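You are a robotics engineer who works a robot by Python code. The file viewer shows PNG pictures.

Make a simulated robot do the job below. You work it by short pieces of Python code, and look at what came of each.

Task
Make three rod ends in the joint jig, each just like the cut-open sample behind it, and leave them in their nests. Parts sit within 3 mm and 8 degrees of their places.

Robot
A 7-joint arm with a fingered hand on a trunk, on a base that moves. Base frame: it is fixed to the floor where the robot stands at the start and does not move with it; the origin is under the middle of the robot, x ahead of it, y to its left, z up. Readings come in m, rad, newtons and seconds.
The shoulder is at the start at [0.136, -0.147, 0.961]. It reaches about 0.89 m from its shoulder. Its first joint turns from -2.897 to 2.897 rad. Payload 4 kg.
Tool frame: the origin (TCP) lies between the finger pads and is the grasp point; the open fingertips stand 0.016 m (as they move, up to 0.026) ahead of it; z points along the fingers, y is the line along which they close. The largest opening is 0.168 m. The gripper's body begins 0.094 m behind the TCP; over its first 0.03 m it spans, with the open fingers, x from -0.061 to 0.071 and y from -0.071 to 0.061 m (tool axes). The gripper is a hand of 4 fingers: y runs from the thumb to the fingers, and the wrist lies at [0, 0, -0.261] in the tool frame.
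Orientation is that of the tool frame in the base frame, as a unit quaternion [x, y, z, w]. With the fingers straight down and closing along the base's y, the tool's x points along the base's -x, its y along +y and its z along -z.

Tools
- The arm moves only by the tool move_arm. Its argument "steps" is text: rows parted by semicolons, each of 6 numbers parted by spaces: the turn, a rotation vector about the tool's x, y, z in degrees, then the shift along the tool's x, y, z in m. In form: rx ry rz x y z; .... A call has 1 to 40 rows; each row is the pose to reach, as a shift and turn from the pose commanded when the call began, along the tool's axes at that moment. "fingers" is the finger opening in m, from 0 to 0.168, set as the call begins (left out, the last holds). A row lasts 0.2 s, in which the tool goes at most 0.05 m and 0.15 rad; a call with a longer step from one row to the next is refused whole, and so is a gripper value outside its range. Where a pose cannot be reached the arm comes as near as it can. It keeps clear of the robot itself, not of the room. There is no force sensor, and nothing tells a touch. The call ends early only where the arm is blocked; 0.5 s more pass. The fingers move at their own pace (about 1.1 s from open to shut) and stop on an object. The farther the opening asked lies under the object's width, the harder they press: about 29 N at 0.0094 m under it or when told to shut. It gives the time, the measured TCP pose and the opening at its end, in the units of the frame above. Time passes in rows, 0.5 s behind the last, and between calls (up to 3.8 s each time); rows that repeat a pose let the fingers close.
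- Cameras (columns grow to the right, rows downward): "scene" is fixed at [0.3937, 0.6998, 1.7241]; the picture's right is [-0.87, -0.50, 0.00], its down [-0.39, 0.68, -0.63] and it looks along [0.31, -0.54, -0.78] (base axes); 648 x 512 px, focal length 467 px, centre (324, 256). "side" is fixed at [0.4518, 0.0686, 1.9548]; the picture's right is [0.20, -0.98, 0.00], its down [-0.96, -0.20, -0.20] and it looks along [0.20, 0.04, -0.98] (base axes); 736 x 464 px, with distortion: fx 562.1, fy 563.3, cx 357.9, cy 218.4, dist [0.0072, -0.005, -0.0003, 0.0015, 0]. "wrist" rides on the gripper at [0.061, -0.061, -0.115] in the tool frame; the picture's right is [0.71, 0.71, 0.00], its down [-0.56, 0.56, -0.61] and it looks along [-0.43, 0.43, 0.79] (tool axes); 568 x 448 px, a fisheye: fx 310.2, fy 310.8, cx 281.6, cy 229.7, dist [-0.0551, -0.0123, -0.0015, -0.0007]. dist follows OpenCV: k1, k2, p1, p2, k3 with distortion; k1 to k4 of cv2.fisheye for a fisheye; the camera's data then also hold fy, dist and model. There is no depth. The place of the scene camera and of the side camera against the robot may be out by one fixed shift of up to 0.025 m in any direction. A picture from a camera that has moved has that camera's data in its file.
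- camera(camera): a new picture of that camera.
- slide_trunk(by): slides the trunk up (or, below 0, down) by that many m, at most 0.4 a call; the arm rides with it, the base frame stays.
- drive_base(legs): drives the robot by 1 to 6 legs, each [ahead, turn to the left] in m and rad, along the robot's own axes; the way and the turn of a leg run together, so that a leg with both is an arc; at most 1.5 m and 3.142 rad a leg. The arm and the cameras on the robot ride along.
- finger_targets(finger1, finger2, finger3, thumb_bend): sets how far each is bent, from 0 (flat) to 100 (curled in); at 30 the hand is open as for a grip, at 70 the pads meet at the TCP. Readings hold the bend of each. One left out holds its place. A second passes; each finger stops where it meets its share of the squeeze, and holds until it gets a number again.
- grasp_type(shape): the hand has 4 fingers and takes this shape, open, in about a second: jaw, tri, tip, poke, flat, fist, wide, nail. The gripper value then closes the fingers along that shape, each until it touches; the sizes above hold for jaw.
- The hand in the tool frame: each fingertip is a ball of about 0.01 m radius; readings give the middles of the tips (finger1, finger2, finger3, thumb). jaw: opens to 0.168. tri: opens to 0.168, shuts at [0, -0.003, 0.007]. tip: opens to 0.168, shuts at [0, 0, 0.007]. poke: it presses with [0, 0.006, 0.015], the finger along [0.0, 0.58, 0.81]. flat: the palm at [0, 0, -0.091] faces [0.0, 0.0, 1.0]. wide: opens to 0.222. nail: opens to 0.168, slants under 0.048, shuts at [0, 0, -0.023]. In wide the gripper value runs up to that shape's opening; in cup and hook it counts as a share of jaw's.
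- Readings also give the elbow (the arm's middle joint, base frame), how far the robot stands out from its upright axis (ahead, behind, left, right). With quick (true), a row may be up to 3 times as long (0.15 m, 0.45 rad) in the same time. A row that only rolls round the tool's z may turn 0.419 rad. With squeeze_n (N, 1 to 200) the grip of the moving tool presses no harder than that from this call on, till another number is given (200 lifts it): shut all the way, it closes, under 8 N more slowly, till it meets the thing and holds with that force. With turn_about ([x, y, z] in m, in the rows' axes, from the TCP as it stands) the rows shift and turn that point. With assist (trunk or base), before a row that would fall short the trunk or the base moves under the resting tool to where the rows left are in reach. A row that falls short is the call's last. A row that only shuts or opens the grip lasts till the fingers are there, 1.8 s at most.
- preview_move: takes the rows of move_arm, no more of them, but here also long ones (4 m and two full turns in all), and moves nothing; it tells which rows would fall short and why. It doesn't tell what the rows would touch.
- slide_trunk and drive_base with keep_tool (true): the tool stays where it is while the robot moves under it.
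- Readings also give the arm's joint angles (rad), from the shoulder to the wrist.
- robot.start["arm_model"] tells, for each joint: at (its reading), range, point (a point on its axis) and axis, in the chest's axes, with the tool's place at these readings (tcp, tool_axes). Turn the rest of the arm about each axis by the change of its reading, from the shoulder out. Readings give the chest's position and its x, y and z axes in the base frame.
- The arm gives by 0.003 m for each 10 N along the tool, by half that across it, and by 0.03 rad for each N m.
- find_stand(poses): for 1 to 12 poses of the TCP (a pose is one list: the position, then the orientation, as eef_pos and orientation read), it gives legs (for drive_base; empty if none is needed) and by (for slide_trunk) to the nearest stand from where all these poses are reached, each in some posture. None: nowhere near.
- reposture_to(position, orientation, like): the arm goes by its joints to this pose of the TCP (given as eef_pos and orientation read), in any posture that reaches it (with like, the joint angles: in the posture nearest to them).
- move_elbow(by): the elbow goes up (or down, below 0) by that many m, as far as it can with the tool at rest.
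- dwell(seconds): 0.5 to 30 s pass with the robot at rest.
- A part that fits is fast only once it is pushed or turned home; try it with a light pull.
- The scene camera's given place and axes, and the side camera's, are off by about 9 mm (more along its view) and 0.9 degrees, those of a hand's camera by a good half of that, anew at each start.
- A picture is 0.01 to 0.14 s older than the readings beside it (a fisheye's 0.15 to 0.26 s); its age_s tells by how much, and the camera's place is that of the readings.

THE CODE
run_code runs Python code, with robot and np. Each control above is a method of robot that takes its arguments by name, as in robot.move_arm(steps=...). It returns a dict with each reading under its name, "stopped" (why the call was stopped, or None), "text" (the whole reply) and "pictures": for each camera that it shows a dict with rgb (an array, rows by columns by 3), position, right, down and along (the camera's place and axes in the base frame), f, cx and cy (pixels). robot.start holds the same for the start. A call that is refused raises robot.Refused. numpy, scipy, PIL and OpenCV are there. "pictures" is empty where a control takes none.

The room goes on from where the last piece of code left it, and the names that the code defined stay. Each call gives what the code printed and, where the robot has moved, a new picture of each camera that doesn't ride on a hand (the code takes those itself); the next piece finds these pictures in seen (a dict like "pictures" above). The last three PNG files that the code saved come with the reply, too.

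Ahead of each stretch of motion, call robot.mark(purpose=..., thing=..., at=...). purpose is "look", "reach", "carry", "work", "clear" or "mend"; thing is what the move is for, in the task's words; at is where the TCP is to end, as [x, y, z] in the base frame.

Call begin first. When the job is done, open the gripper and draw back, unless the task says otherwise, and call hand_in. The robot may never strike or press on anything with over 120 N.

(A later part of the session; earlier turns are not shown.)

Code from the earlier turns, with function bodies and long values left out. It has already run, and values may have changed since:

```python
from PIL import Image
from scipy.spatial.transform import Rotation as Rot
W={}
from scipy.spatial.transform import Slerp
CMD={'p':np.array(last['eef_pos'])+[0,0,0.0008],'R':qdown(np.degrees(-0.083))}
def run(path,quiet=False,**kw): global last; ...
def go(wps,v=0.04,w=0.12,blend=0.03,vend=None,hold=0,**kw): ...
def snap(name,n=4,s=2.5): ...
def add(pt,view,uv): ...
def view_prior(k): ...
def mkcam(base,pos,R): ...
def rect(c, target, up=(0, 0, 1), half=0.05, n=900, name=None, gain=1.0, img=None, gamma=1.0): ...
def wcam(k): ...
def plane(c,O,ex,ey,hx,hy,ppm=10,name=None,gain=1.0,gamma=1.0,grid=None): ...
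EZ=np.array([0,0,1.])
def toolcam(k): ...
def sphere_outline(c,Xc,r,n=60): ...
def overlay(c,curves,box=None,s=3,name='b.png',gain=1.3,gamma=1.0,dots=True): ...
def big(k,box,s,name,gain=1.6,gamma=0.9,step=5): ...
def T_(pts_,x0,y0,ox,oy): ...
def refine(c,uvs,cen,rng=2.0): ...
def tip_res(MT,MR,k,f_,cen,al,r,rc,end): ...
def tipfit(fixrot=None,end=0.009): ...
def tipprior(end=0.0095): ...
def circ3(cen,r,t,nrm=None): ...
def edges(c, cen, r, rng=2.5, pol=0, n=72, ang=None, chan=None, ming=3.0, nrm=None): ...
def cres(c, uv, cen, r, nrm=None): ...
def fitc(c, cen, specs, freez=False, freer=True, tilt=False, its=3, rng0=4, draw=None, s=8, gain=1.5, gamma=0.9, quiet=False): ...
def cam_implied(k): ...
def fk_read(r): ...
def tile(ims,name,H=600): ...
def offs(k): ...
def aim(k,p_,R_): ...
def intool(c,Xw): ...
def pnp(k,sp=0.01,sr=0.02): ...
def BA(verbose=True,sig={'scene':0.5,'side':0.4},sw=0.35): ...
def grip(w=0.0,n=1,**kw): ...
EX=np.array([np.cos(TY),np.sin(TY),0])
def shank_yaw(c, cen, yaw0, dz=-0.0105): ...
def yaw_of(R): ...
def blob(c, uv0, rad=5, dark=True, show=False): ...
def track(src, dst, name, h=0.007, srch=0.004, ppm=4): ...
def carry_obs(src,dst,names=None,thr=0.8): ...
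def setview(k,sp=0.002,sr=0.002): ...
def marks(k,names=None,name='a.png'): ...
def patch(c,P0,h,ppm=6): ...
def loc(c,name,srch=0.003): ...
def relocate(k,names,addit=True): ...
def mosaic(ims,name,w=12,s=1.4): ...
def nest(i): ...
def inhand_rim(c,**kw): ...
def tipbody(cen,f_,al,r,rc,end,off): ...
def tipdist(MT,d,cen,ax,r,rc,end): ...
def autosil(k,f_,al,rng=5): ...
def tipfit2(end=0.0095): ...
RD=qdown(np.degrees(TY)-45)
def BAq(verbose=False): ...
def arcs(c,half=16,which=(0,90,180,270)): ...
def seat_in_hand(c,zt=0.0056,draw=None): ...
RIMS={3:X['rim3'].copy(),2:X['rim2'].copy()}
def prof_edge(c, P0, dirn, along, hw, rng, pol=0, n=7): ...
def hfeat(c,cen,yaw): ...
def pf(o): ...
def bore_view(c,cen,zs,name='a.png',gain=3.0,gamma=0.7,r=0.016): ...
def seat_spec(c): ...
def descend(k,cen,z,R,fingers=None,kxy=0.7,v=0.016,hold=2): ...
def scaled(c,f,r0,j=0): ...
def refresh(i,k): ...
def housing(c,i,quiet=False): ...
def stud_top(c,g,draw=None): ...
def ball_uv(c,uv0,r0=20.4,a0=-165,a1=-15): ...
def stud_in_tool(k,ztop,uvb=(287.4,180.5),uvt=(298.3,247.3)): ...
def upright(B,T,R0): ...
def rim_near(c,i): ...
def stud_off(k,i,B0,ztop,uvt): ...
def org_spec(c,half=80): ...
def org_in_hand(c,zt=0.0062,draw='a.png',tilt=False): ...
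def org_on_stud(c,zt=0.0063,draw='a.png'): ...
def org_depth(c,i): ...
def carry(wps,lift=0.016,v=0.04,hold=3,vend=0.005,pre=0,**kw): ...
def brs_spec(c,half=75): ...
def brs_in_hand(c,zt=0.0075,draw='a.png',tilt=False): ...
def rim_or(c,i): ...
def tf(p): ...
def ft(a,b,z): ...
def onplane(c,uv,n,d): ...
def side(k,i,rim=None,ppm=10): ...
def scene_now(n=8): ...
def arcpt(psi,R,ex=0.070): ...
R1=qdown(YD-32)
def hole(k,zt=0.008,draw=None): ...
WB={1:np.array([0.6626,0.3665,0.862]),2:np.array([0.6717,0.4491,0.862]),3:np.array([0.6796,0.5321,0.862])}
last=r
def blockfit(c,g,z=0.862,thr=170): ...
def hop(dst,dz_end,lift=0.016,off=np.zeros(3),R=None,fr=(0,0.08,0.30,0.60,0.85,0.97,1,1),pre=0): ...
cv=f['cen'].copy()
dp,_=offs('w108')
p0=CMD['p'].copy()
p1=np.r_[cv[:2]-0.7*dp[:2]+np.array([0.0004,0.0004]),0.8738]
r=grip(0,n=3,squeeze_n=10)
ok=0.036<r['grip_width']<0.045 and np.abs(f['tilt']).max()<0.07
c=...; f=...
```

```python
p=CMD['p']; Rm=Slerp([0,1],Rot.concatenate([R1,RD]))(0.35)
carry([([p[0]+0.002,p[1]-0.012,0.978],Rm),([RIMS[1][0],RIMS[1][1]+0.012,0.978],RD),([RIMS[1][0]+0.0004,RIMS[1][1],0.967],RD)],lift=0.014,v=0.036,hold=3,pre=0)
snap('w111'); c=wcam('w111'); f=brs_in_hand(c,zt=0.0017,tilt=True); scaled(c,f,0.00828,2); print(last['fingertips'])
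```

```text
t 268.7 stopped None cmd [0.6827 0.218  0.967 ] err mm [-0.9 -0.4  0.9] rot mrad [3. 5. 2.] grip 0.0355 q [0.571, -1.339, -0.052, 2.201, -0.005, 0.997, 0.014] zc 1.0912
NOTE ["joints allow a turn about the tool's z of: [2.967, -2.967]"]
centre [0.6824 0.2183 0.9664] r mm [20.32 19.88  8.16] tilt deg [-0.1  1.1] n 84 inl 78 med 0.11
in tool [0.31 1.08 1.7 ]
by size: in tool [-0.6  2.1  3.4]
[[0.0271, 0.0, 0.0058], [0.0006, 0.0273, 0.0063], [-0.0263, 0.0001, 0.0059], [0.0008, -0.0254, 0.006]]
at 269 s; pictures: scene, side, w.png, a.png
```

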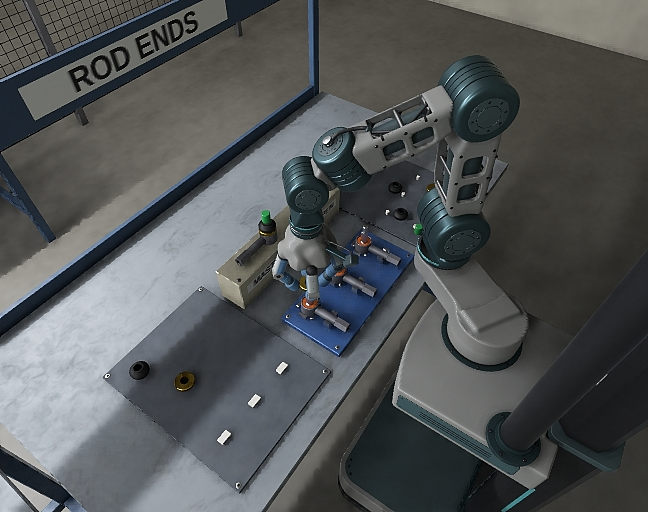

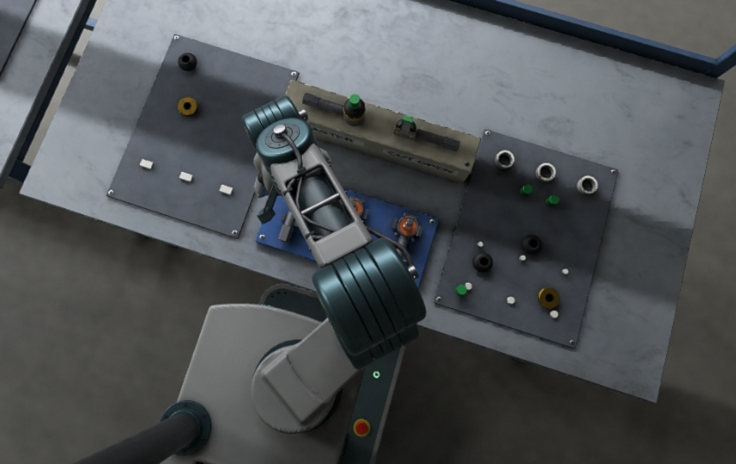

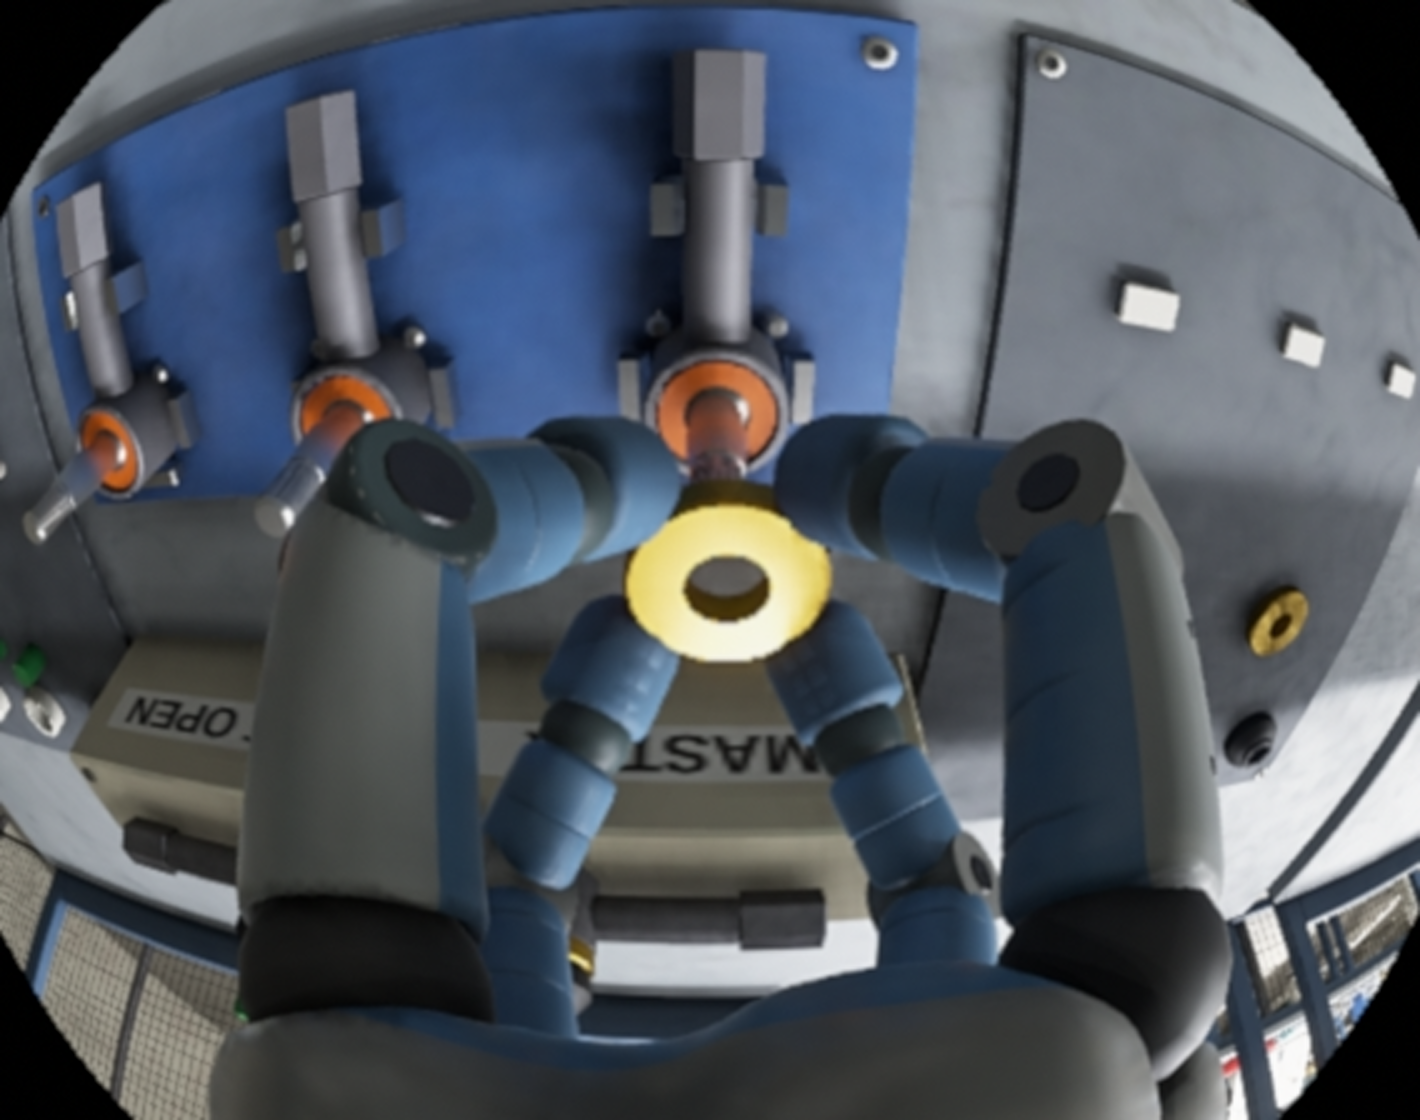

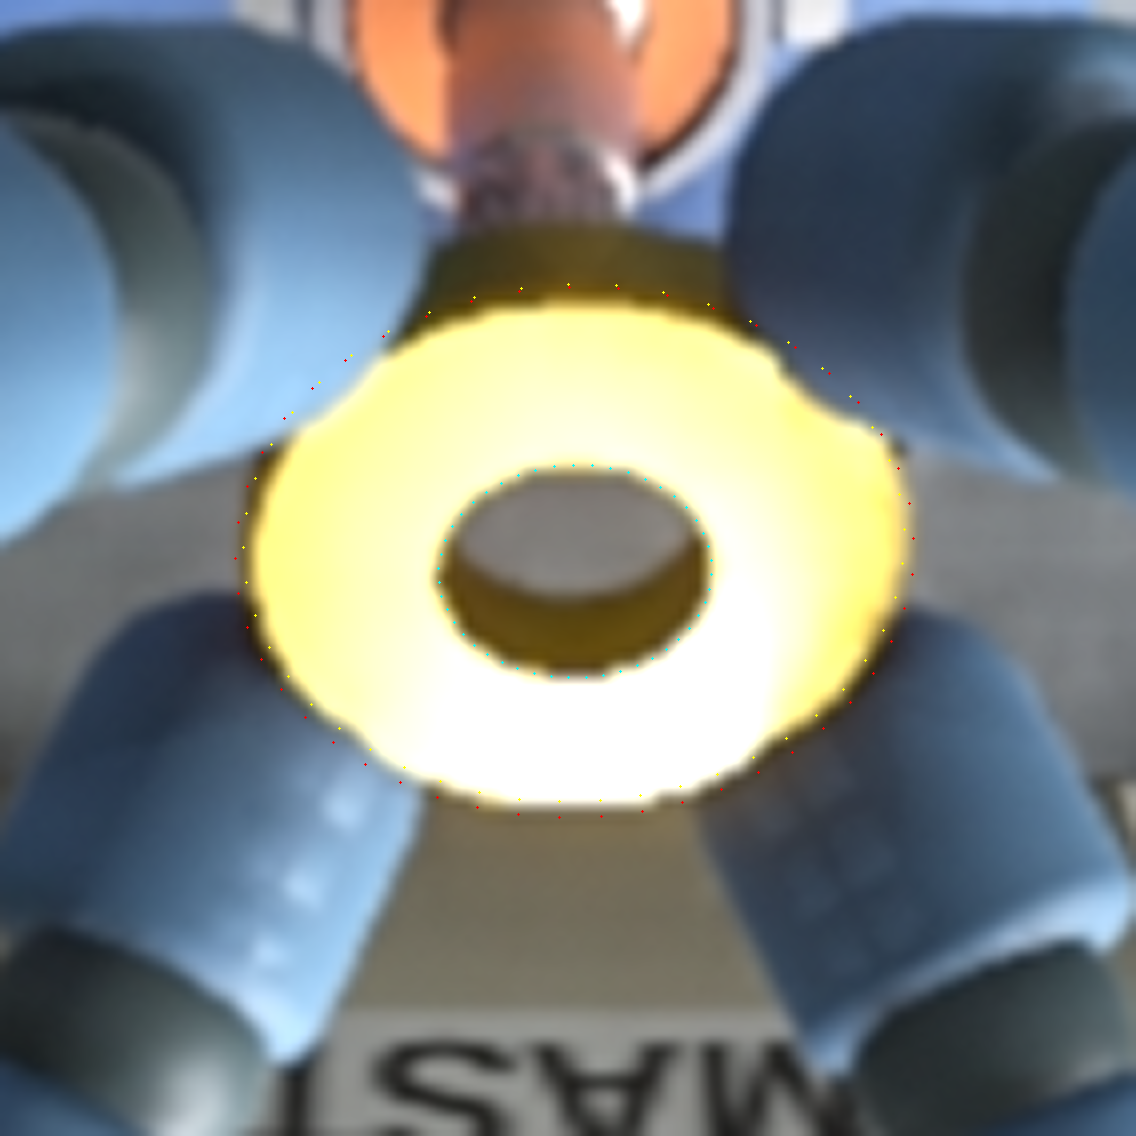

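```python
rim=rim_or(c,1); h=housing(c,1); print('rim',rim,'housing',h,'cover',f['cen'],'d mm',(tf(rim)-tf(f['cen']))*1000,(tf(h)-tf(f['cen']))*1000)
Image.fromarray(side('w111',1,rim)).save('a.png')
```

```text
centre [0.6816 0.2171 0.8933] r mm [19.3 16.8] tilt deg [ 0. -0.] n 45 inl 35 med 0.22
housing {'hexin': -1.84, 'hexout': -0.6, 'hx': -1.1, 'hxw': 0.64, 'tp': -1.3, 'tpw': 0.48, 'sh': 0.8, 'shw': -3.32, 'bore': -1.56} dx,dy -0.7 -1.19
rim [0.6816 0.2171 0.8933] housing [0.6815 0.2169 0.8933] cover [0.6824 0.2183 0.9664] d mm [[ -0.6813  -1.2902 -73.1288]] [[ -0.7352  -1.5407 -73.1288]]
at 269 s; pictures: b.png, a.png
```

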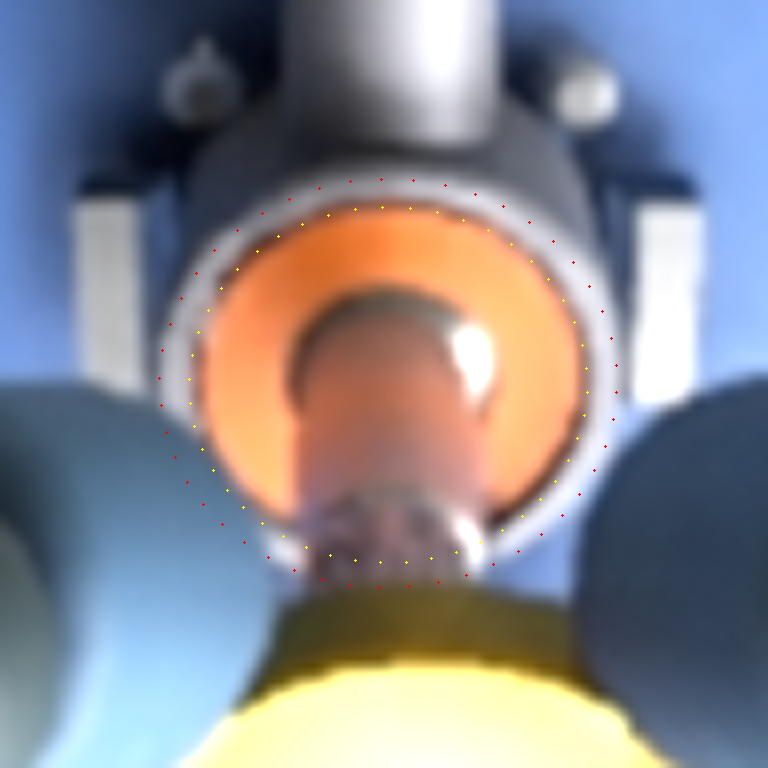

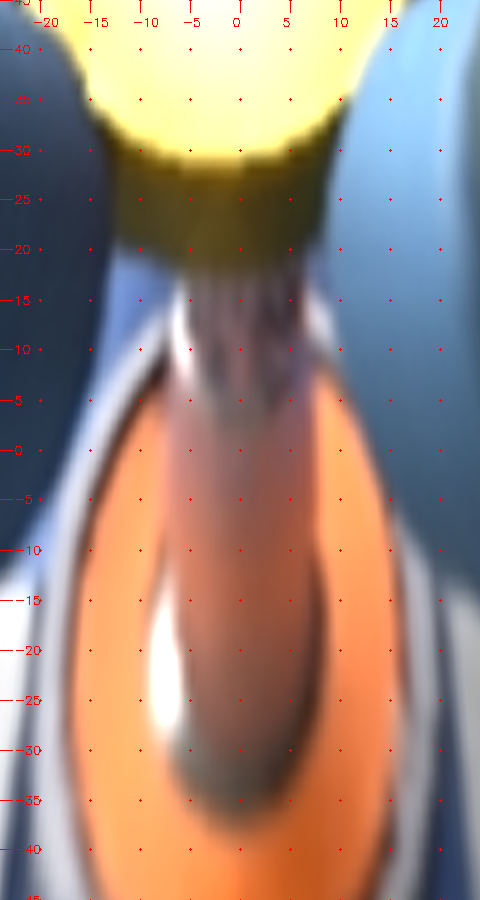

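```python
ims=[plane(wcam(k),RIMS[1]+[0,0,0.02],EX,EZ,0.024,0.045,ppm=10,gain=1.4,grid=0.005) for k in('w106','w107')]
cs=scene_now(); ims.append(plane(cs,RIMS[1]+[0,0,0.02],EX,EZ,0.024,0.045,ppm=10,gain=1.4,grid=0.005))
Image.fromarray(np.hstack(ims)).save('a.png')
```

```text
at 269 s; pictures: a.png
```

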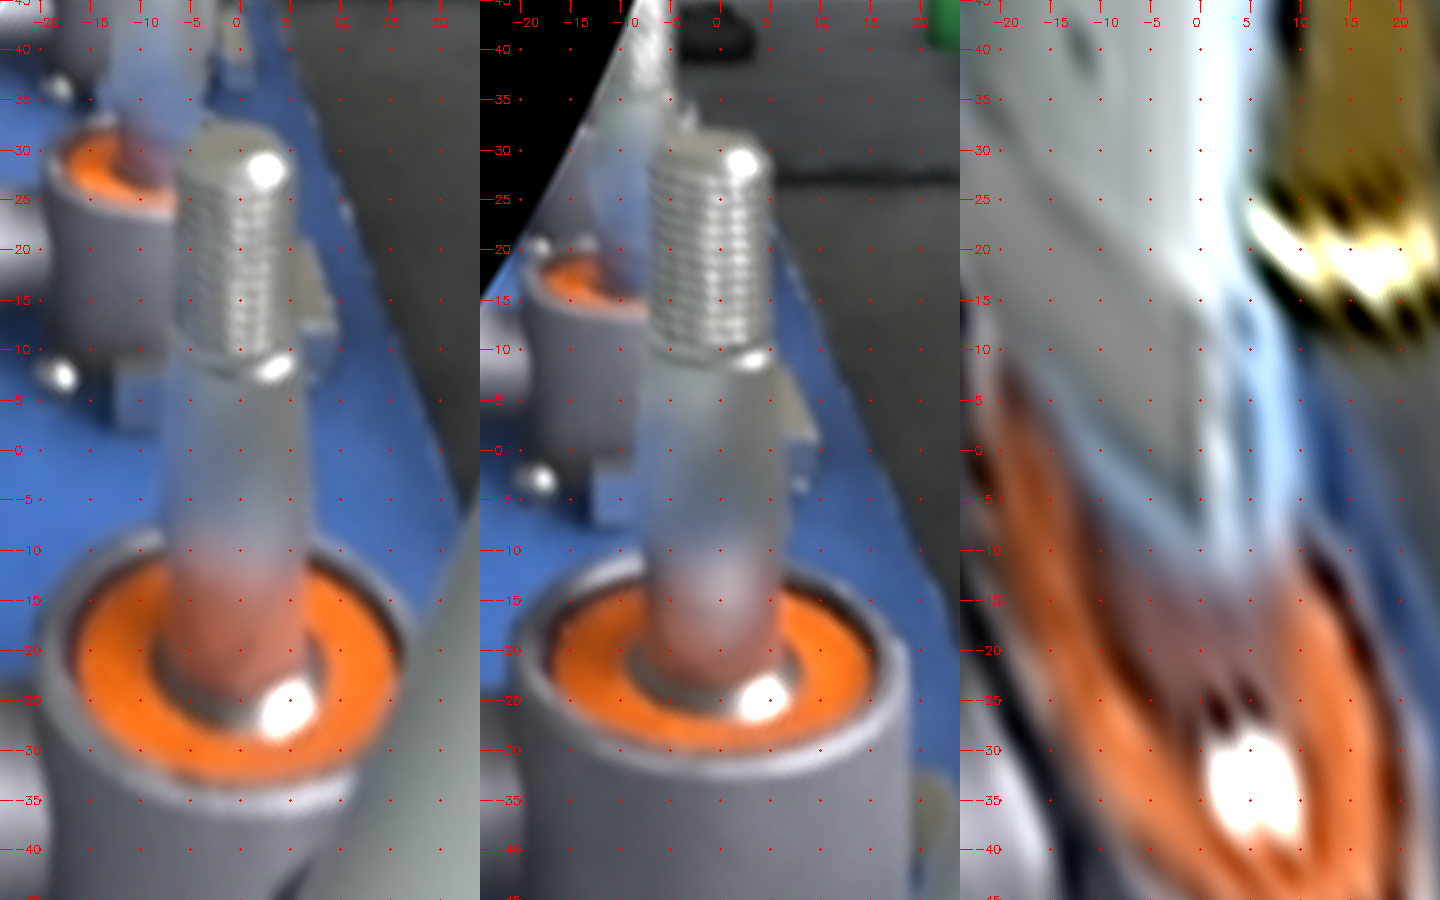

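```python
d=((rim+h)/2-f['cen']); d[2]=0; p=CMD['p']+0.85*d
go([([p[0],p[1],0.959],RD),([p[0],p[1],0.919],RD)],v=0.014,vend=0.004,blend=0.004,hold=2)
snap('w112'); c=wcam('w112')
def brs_on_stud(c,zt=0.0017,draw='a.png',tilt=False):
    g=c['tool'][0]+c['tool'][1].apply([0,0,zt]); y=np.degrees(yaw_of(c['tool'][1]))+45
    sp=[dict(r=0.0198,dz=-0.0008,pol=-1,chan=(.5,.5,-1),ang=arcs(c,12,(95,265))+[(y+12,y+22),(y-22,y-12)]),dict(r=0.00825,pol=1,chan=(.5,.5,-1),ang=[(y+80,y+280)])]
    f=fitc(c,g,sp,rng0=4,its=4,draw=draw,s=8,gain=1.1,freer=False,tilt=tilt); print('in tool',(intool(c,f['cen'])*1000).round(2)); return f
f=brs_on_stud(c); h=housing(c,1); print((tf(h)-tf(f['cen']))*1000); print(last['fingertips'])
```

```text
t 270.4 stopped None cmd [0.682  0.2169 0.919 ] err mm [-0.3  0.1  0.4] rot mrad [4. 0. 2.] grip 0.0351 q [0.569, -1.339, 0.044, 2.288, -0.002, 0.806, 0.01] zc 1.0912
NOTE ["joints allow a turn about the tool's z of: [2.967, -2.967]"]
centre [0.6826 0.2179 0.918 ] r mm [19.8   8.25] tilt deg [ 0. -0.] n 52 inl 34 med 0.27
in tool [0.43 0.86 1.7 ]
housing {'hexin': -1.24, 'hexout': 0.64, 'hx': -0.44, 'hxw': 0.44, 'tp': -0.46, 'tpw': 0.24, 'sh': -0.64, 'shw': 0.92, 'bore': -0.68} dx,dy 0.22 -0.17
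[[ -0.1055  -0.1249 -24.7026]]
[[0.0271, 0.0, 0.0058], [0.0006, 0.0273, 0.0063], [-0.0263, 0.0001, 0.0059], [-0.0002, -0.0258, 0.006]]
at 270 s; pictures: scene, side, w.png, a.png
```

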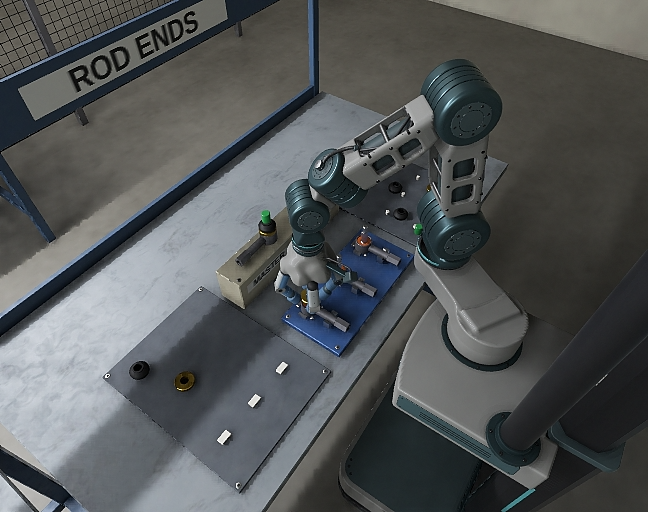

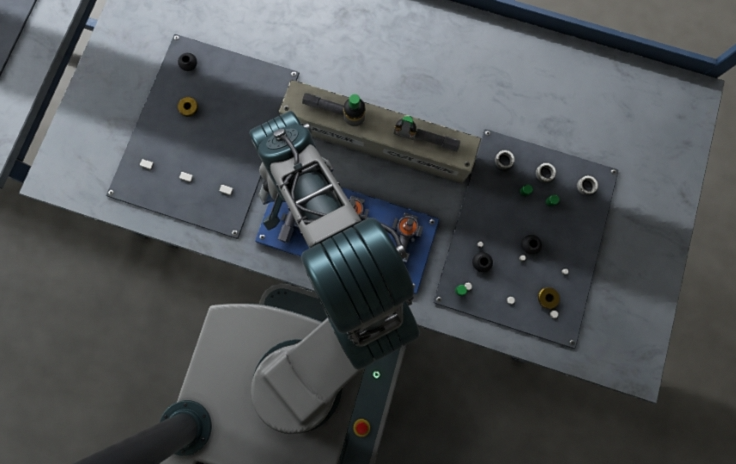

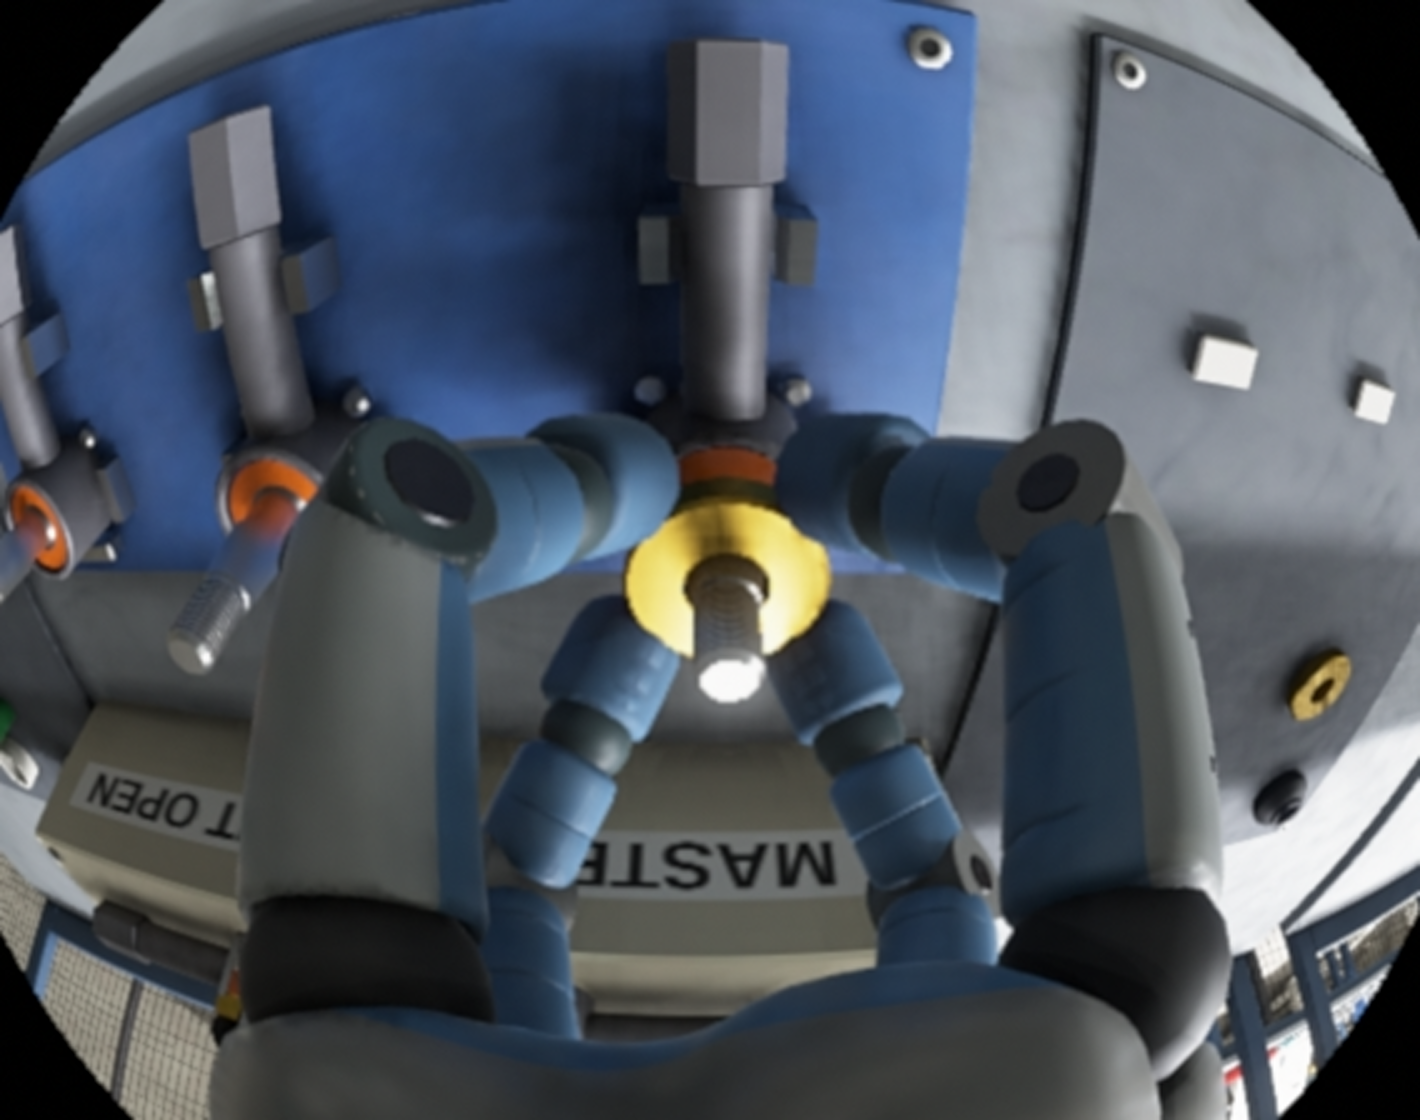

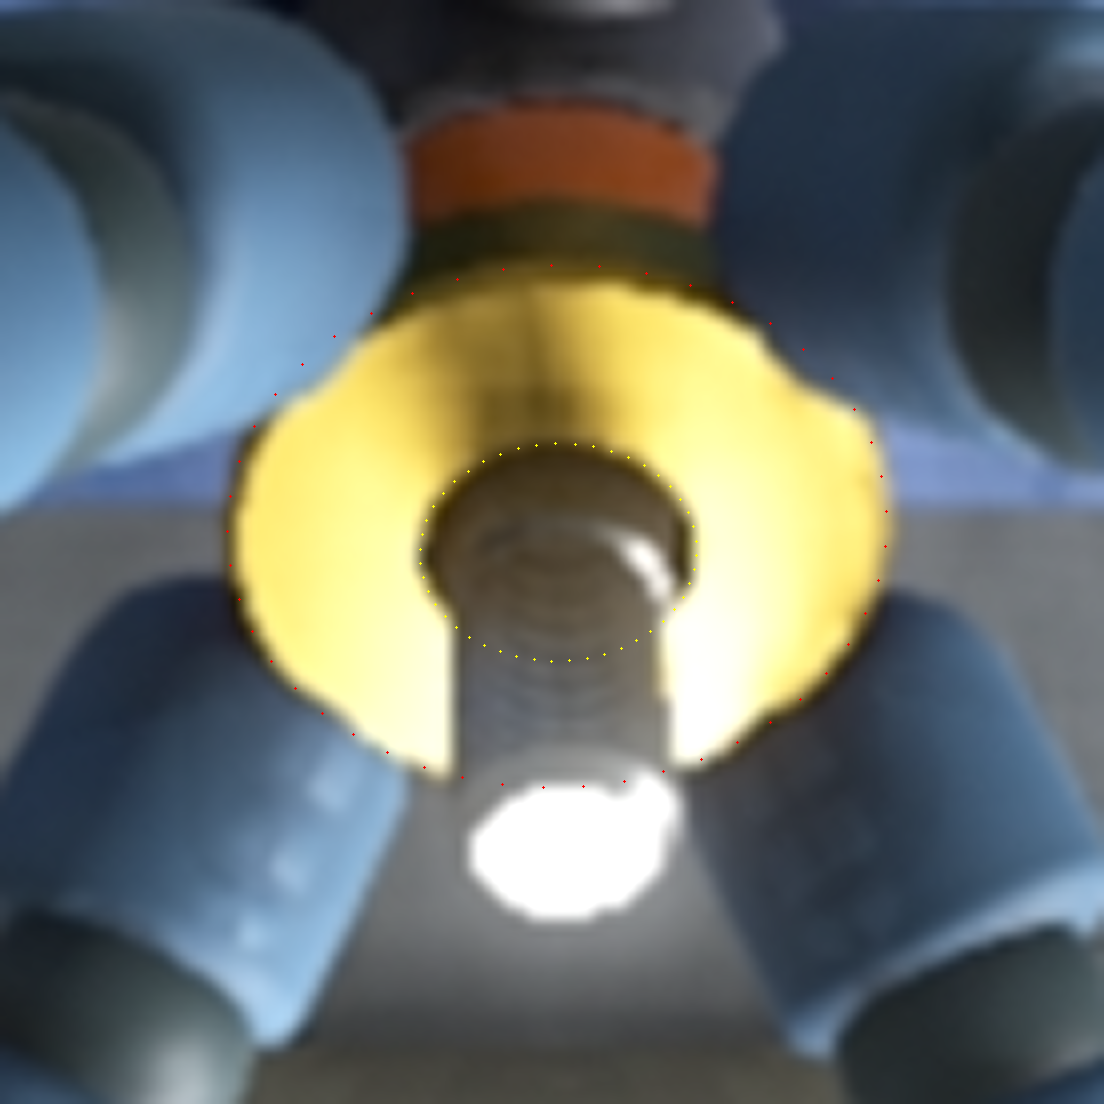

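```python
robot.mark(purpose="work",thing="brass cover",at=[RIMS[1][0],RIMS[1][1],0.903])
p=CMD['p'].copy()
path=[(np.r_[p[:2],z],RD) for z in(0.9145,0.9095,0.906,0.9035,0.9015,0.8995,0.8995,0.8995)]
r=run(path); print(r['fingertips'])
snap('w113'); c=wcam('w113'); f=brs_on_stud(c); h=housing(c,1); print((tf(h)-tf(f['cen']))*1000, offs('w113')[0])
```

```text
t 272.5 stopped None cmd [0.682  0.2169 0.8995] err mm [-0.6  0.1  2.9] rot mrad [ 6. -1.  2.] grip 0.0356 q [0.565, -1.333, 0.087, 2.311, -0.003, 0.74, 0.01] zc 1.0912
NOTE ["joints allow a turn about the tool's z of: [2.967, -2.967]"]
[[0.0271, 0.0, 0.0058], [0.0001, 0.0256, 0.0064], [-0.0257, 0.0003, 0.0058], [-0.0002, -0.0258, 0.006]]
centre [0.6822 0.2178 0.901 ] r mm [19.8   8.25] tilt deg [ 0. -0.] n 49 inl 40 med 0.21
in tool [0.09 0.96 1.7 ]
housing {'hexin': -1.44, 'hexout': 0.12, 'hx': -0.18, 'hxw': 0.48, 'tp': -0.24, 'tpw': 0.28, 'sh': -0.44, 'shw': 0.44, 'bore': -0.64} dx,dy -0.14 0.04
[[-0.0403  0.2734 -7.6882]] [-0.0005  0.0002  0.0032]
at 273 s; pictures: scene, side, w.png, a.png
```

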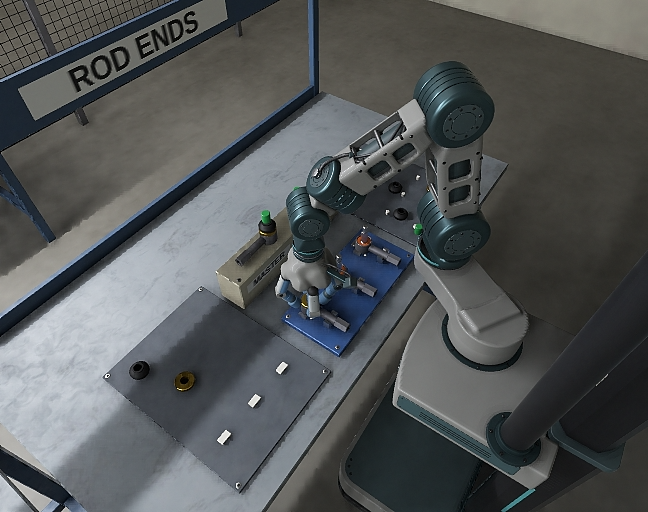

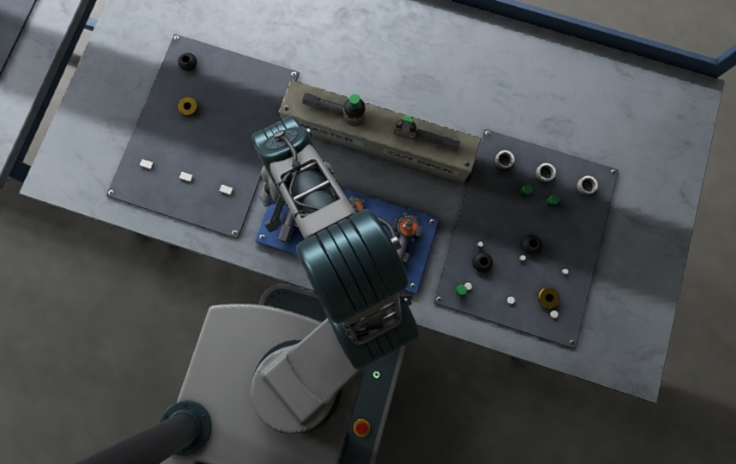

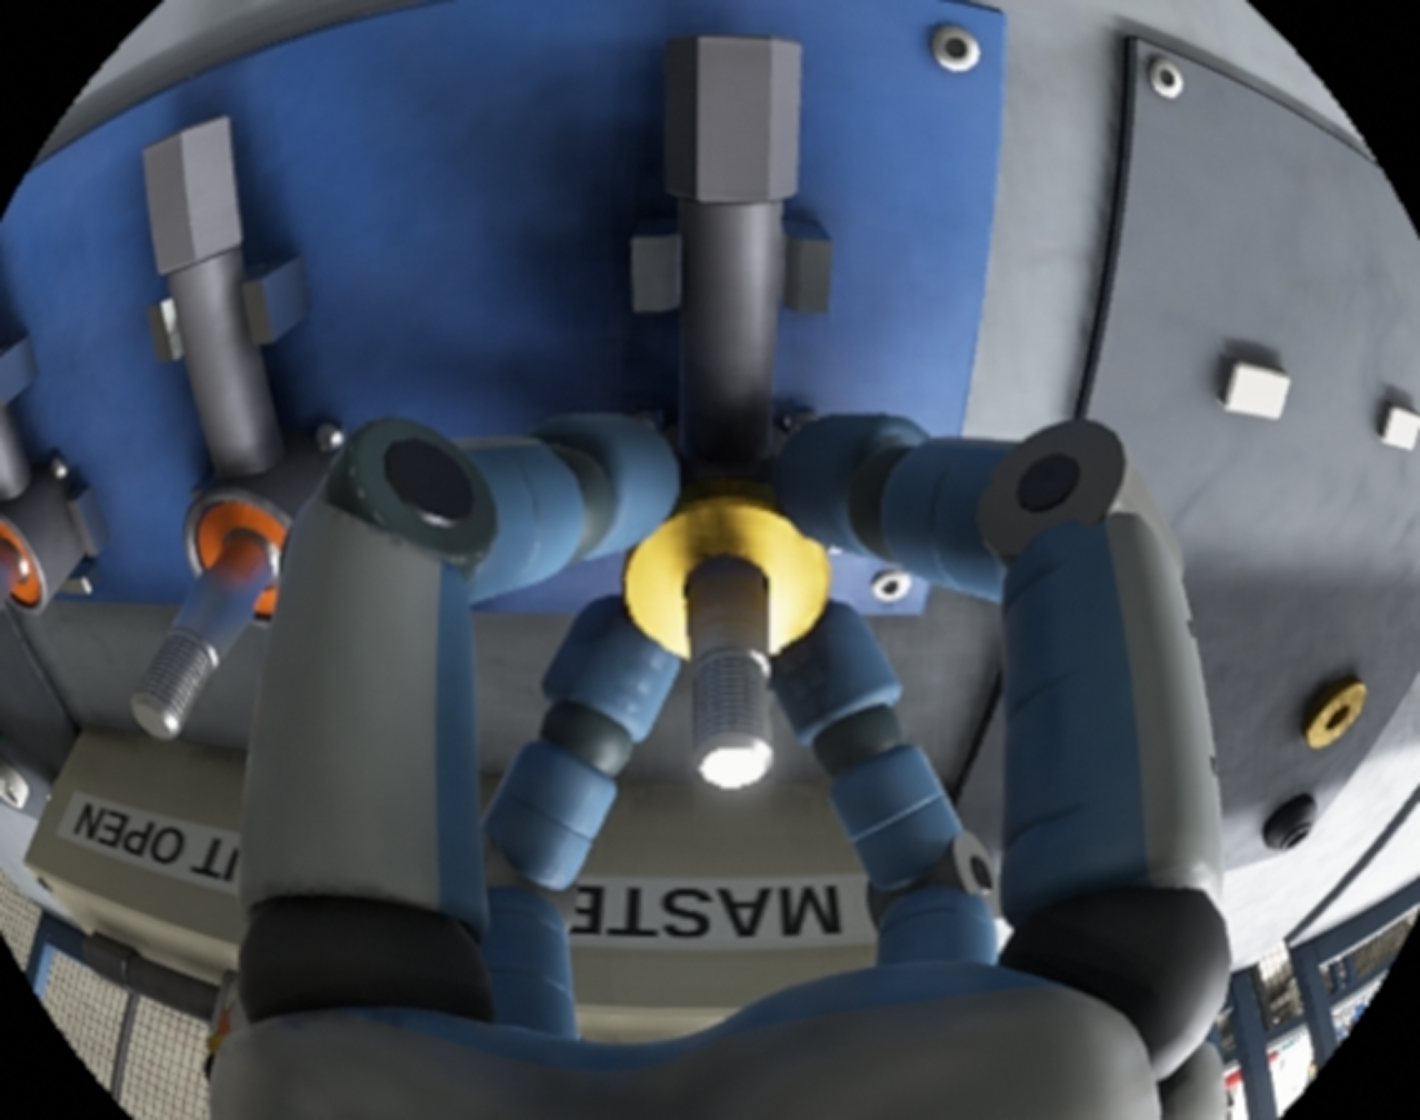

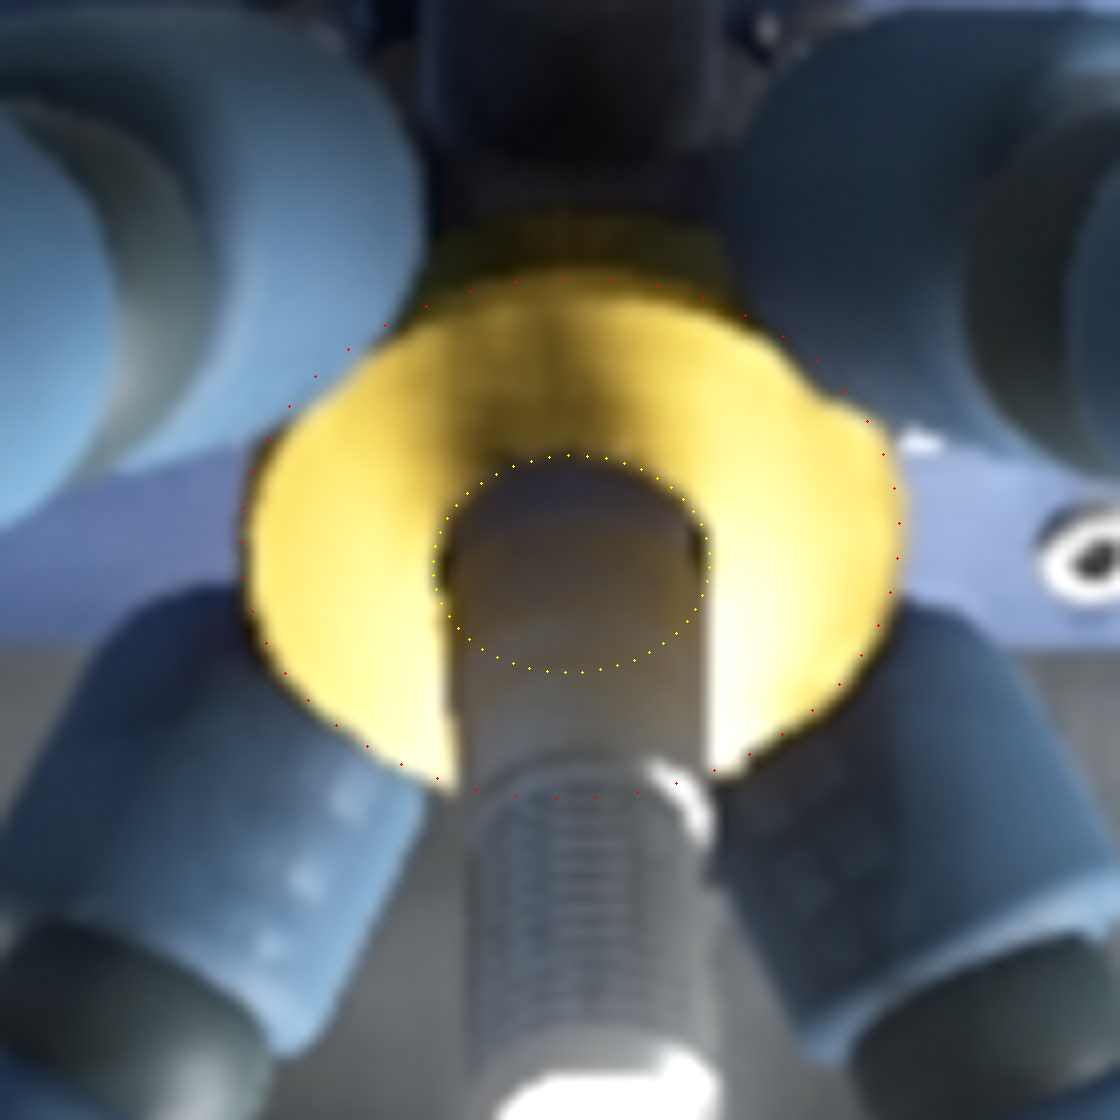

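```python
def stud_px(k):
    im=W[k]['rgbf'].mean(2); x0,x1,y0,y1=275,315,280,325
    m=(im[y0:y1,x0:x1]>225); ys,xs=np.nonzero(m); return np.array([xs.mean()+x0,ys.mean()+y0]).round(2),len(xs)
print(stud_px('w113'))
path=[(np.r_[p[:2],z],RD) for z in(0.8995,0.8995,0.897,0.8945,0.8945,0.8945)]
r=run(path,fingers=0.0,squeeze_n=25); print(r['fingertips'])
snap('w114'); c=wcam('w114'); f=brs_on_stud(c,draw='b.png'); print(offs('w114')[0],stud_px('w114'))
path=[(np.r_[p[:2],z],RD) for z in(0.899,0.9025,0.9045,0.9052,0.9052,0.9052)]
r=run(path); print(r['fingertips'])
snap('w115'); c=wcam('w115'); f=brs_on_stud(c); h=housing(c,1); print(offs('w115')[0],stud_px('w115'))
```

```text
(array([294.09, 305.79]), 308)
t 274.3 stopped None cmd [0.682  0.2169 0.8945] err mm [-0.7 -0.2  5.8] rot mrad [ 5. -4.  2.] grip 0.0362 q [0.567, -1.335, 0.087, 2.316, -0.003, 0.731, 0.009] zc 1.0912
NOTE ["joints allow a turn about the tool's z of: [2.967, -2.967]"]
[[0.0261, 0.0, 0.0049], [-0.0001, 0.0261, 0.0051], [-0.0245, -0.0009, 0.0051], [-0.0001, -0.0241, 0.005]]
centre [0.6827 0.2175 0.8989] r mm [19.8   8.25] tilt deg [ 0. -0.] n 49 inl 35 med 0.25
in tool [-0.37  1.75  1.71]
[-0.0009 -0.0002  0.0061] (array([294.87, 308.49]), 301)
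t 276.0 stopped None cmd [0.682  0.2169 0.9052] err mm [-2.2 -1.4 -0.9] rot mrad [ 5. -4.  2.] grip 0.0359 q [0.567, -1.337, 0.077, 2.318, -0.003, 0.742, 0.01] zc 1.0917
NOTE ["joints allow a turn about the tool's z of: [2.967, -2.967]"]
[[0.0258, -0.0005, 0.0067], [-0.0001, 0.0261, 0.0051], [-0.0245, -0.0009, 0.0051], [0.0006, -0.0246, 0.0066]]
centre [0.6808 0.2168 0.9022] r mm [19.8   8.25] tilt deg [ 0. -0.] n 51 inl 39 med 0.15
in tool [0.25 0.84 1.71]
housing {'hexin': -2.24, 'hexout': -0.56, 'hx': -0.34, 'hxw': 0.48, 'tp': -0.5, 'tpw': 0.24, 'sh': -0.92, 'shw': 0.84, 'bore': -0.92} dx,dy -0.88 -0.39
[-0.0016 -0.0008 -0.0013] (array([293.11, 303.88]), 342)
at 276 s; pictures: scene, side, b.png, w.png, a.png
```

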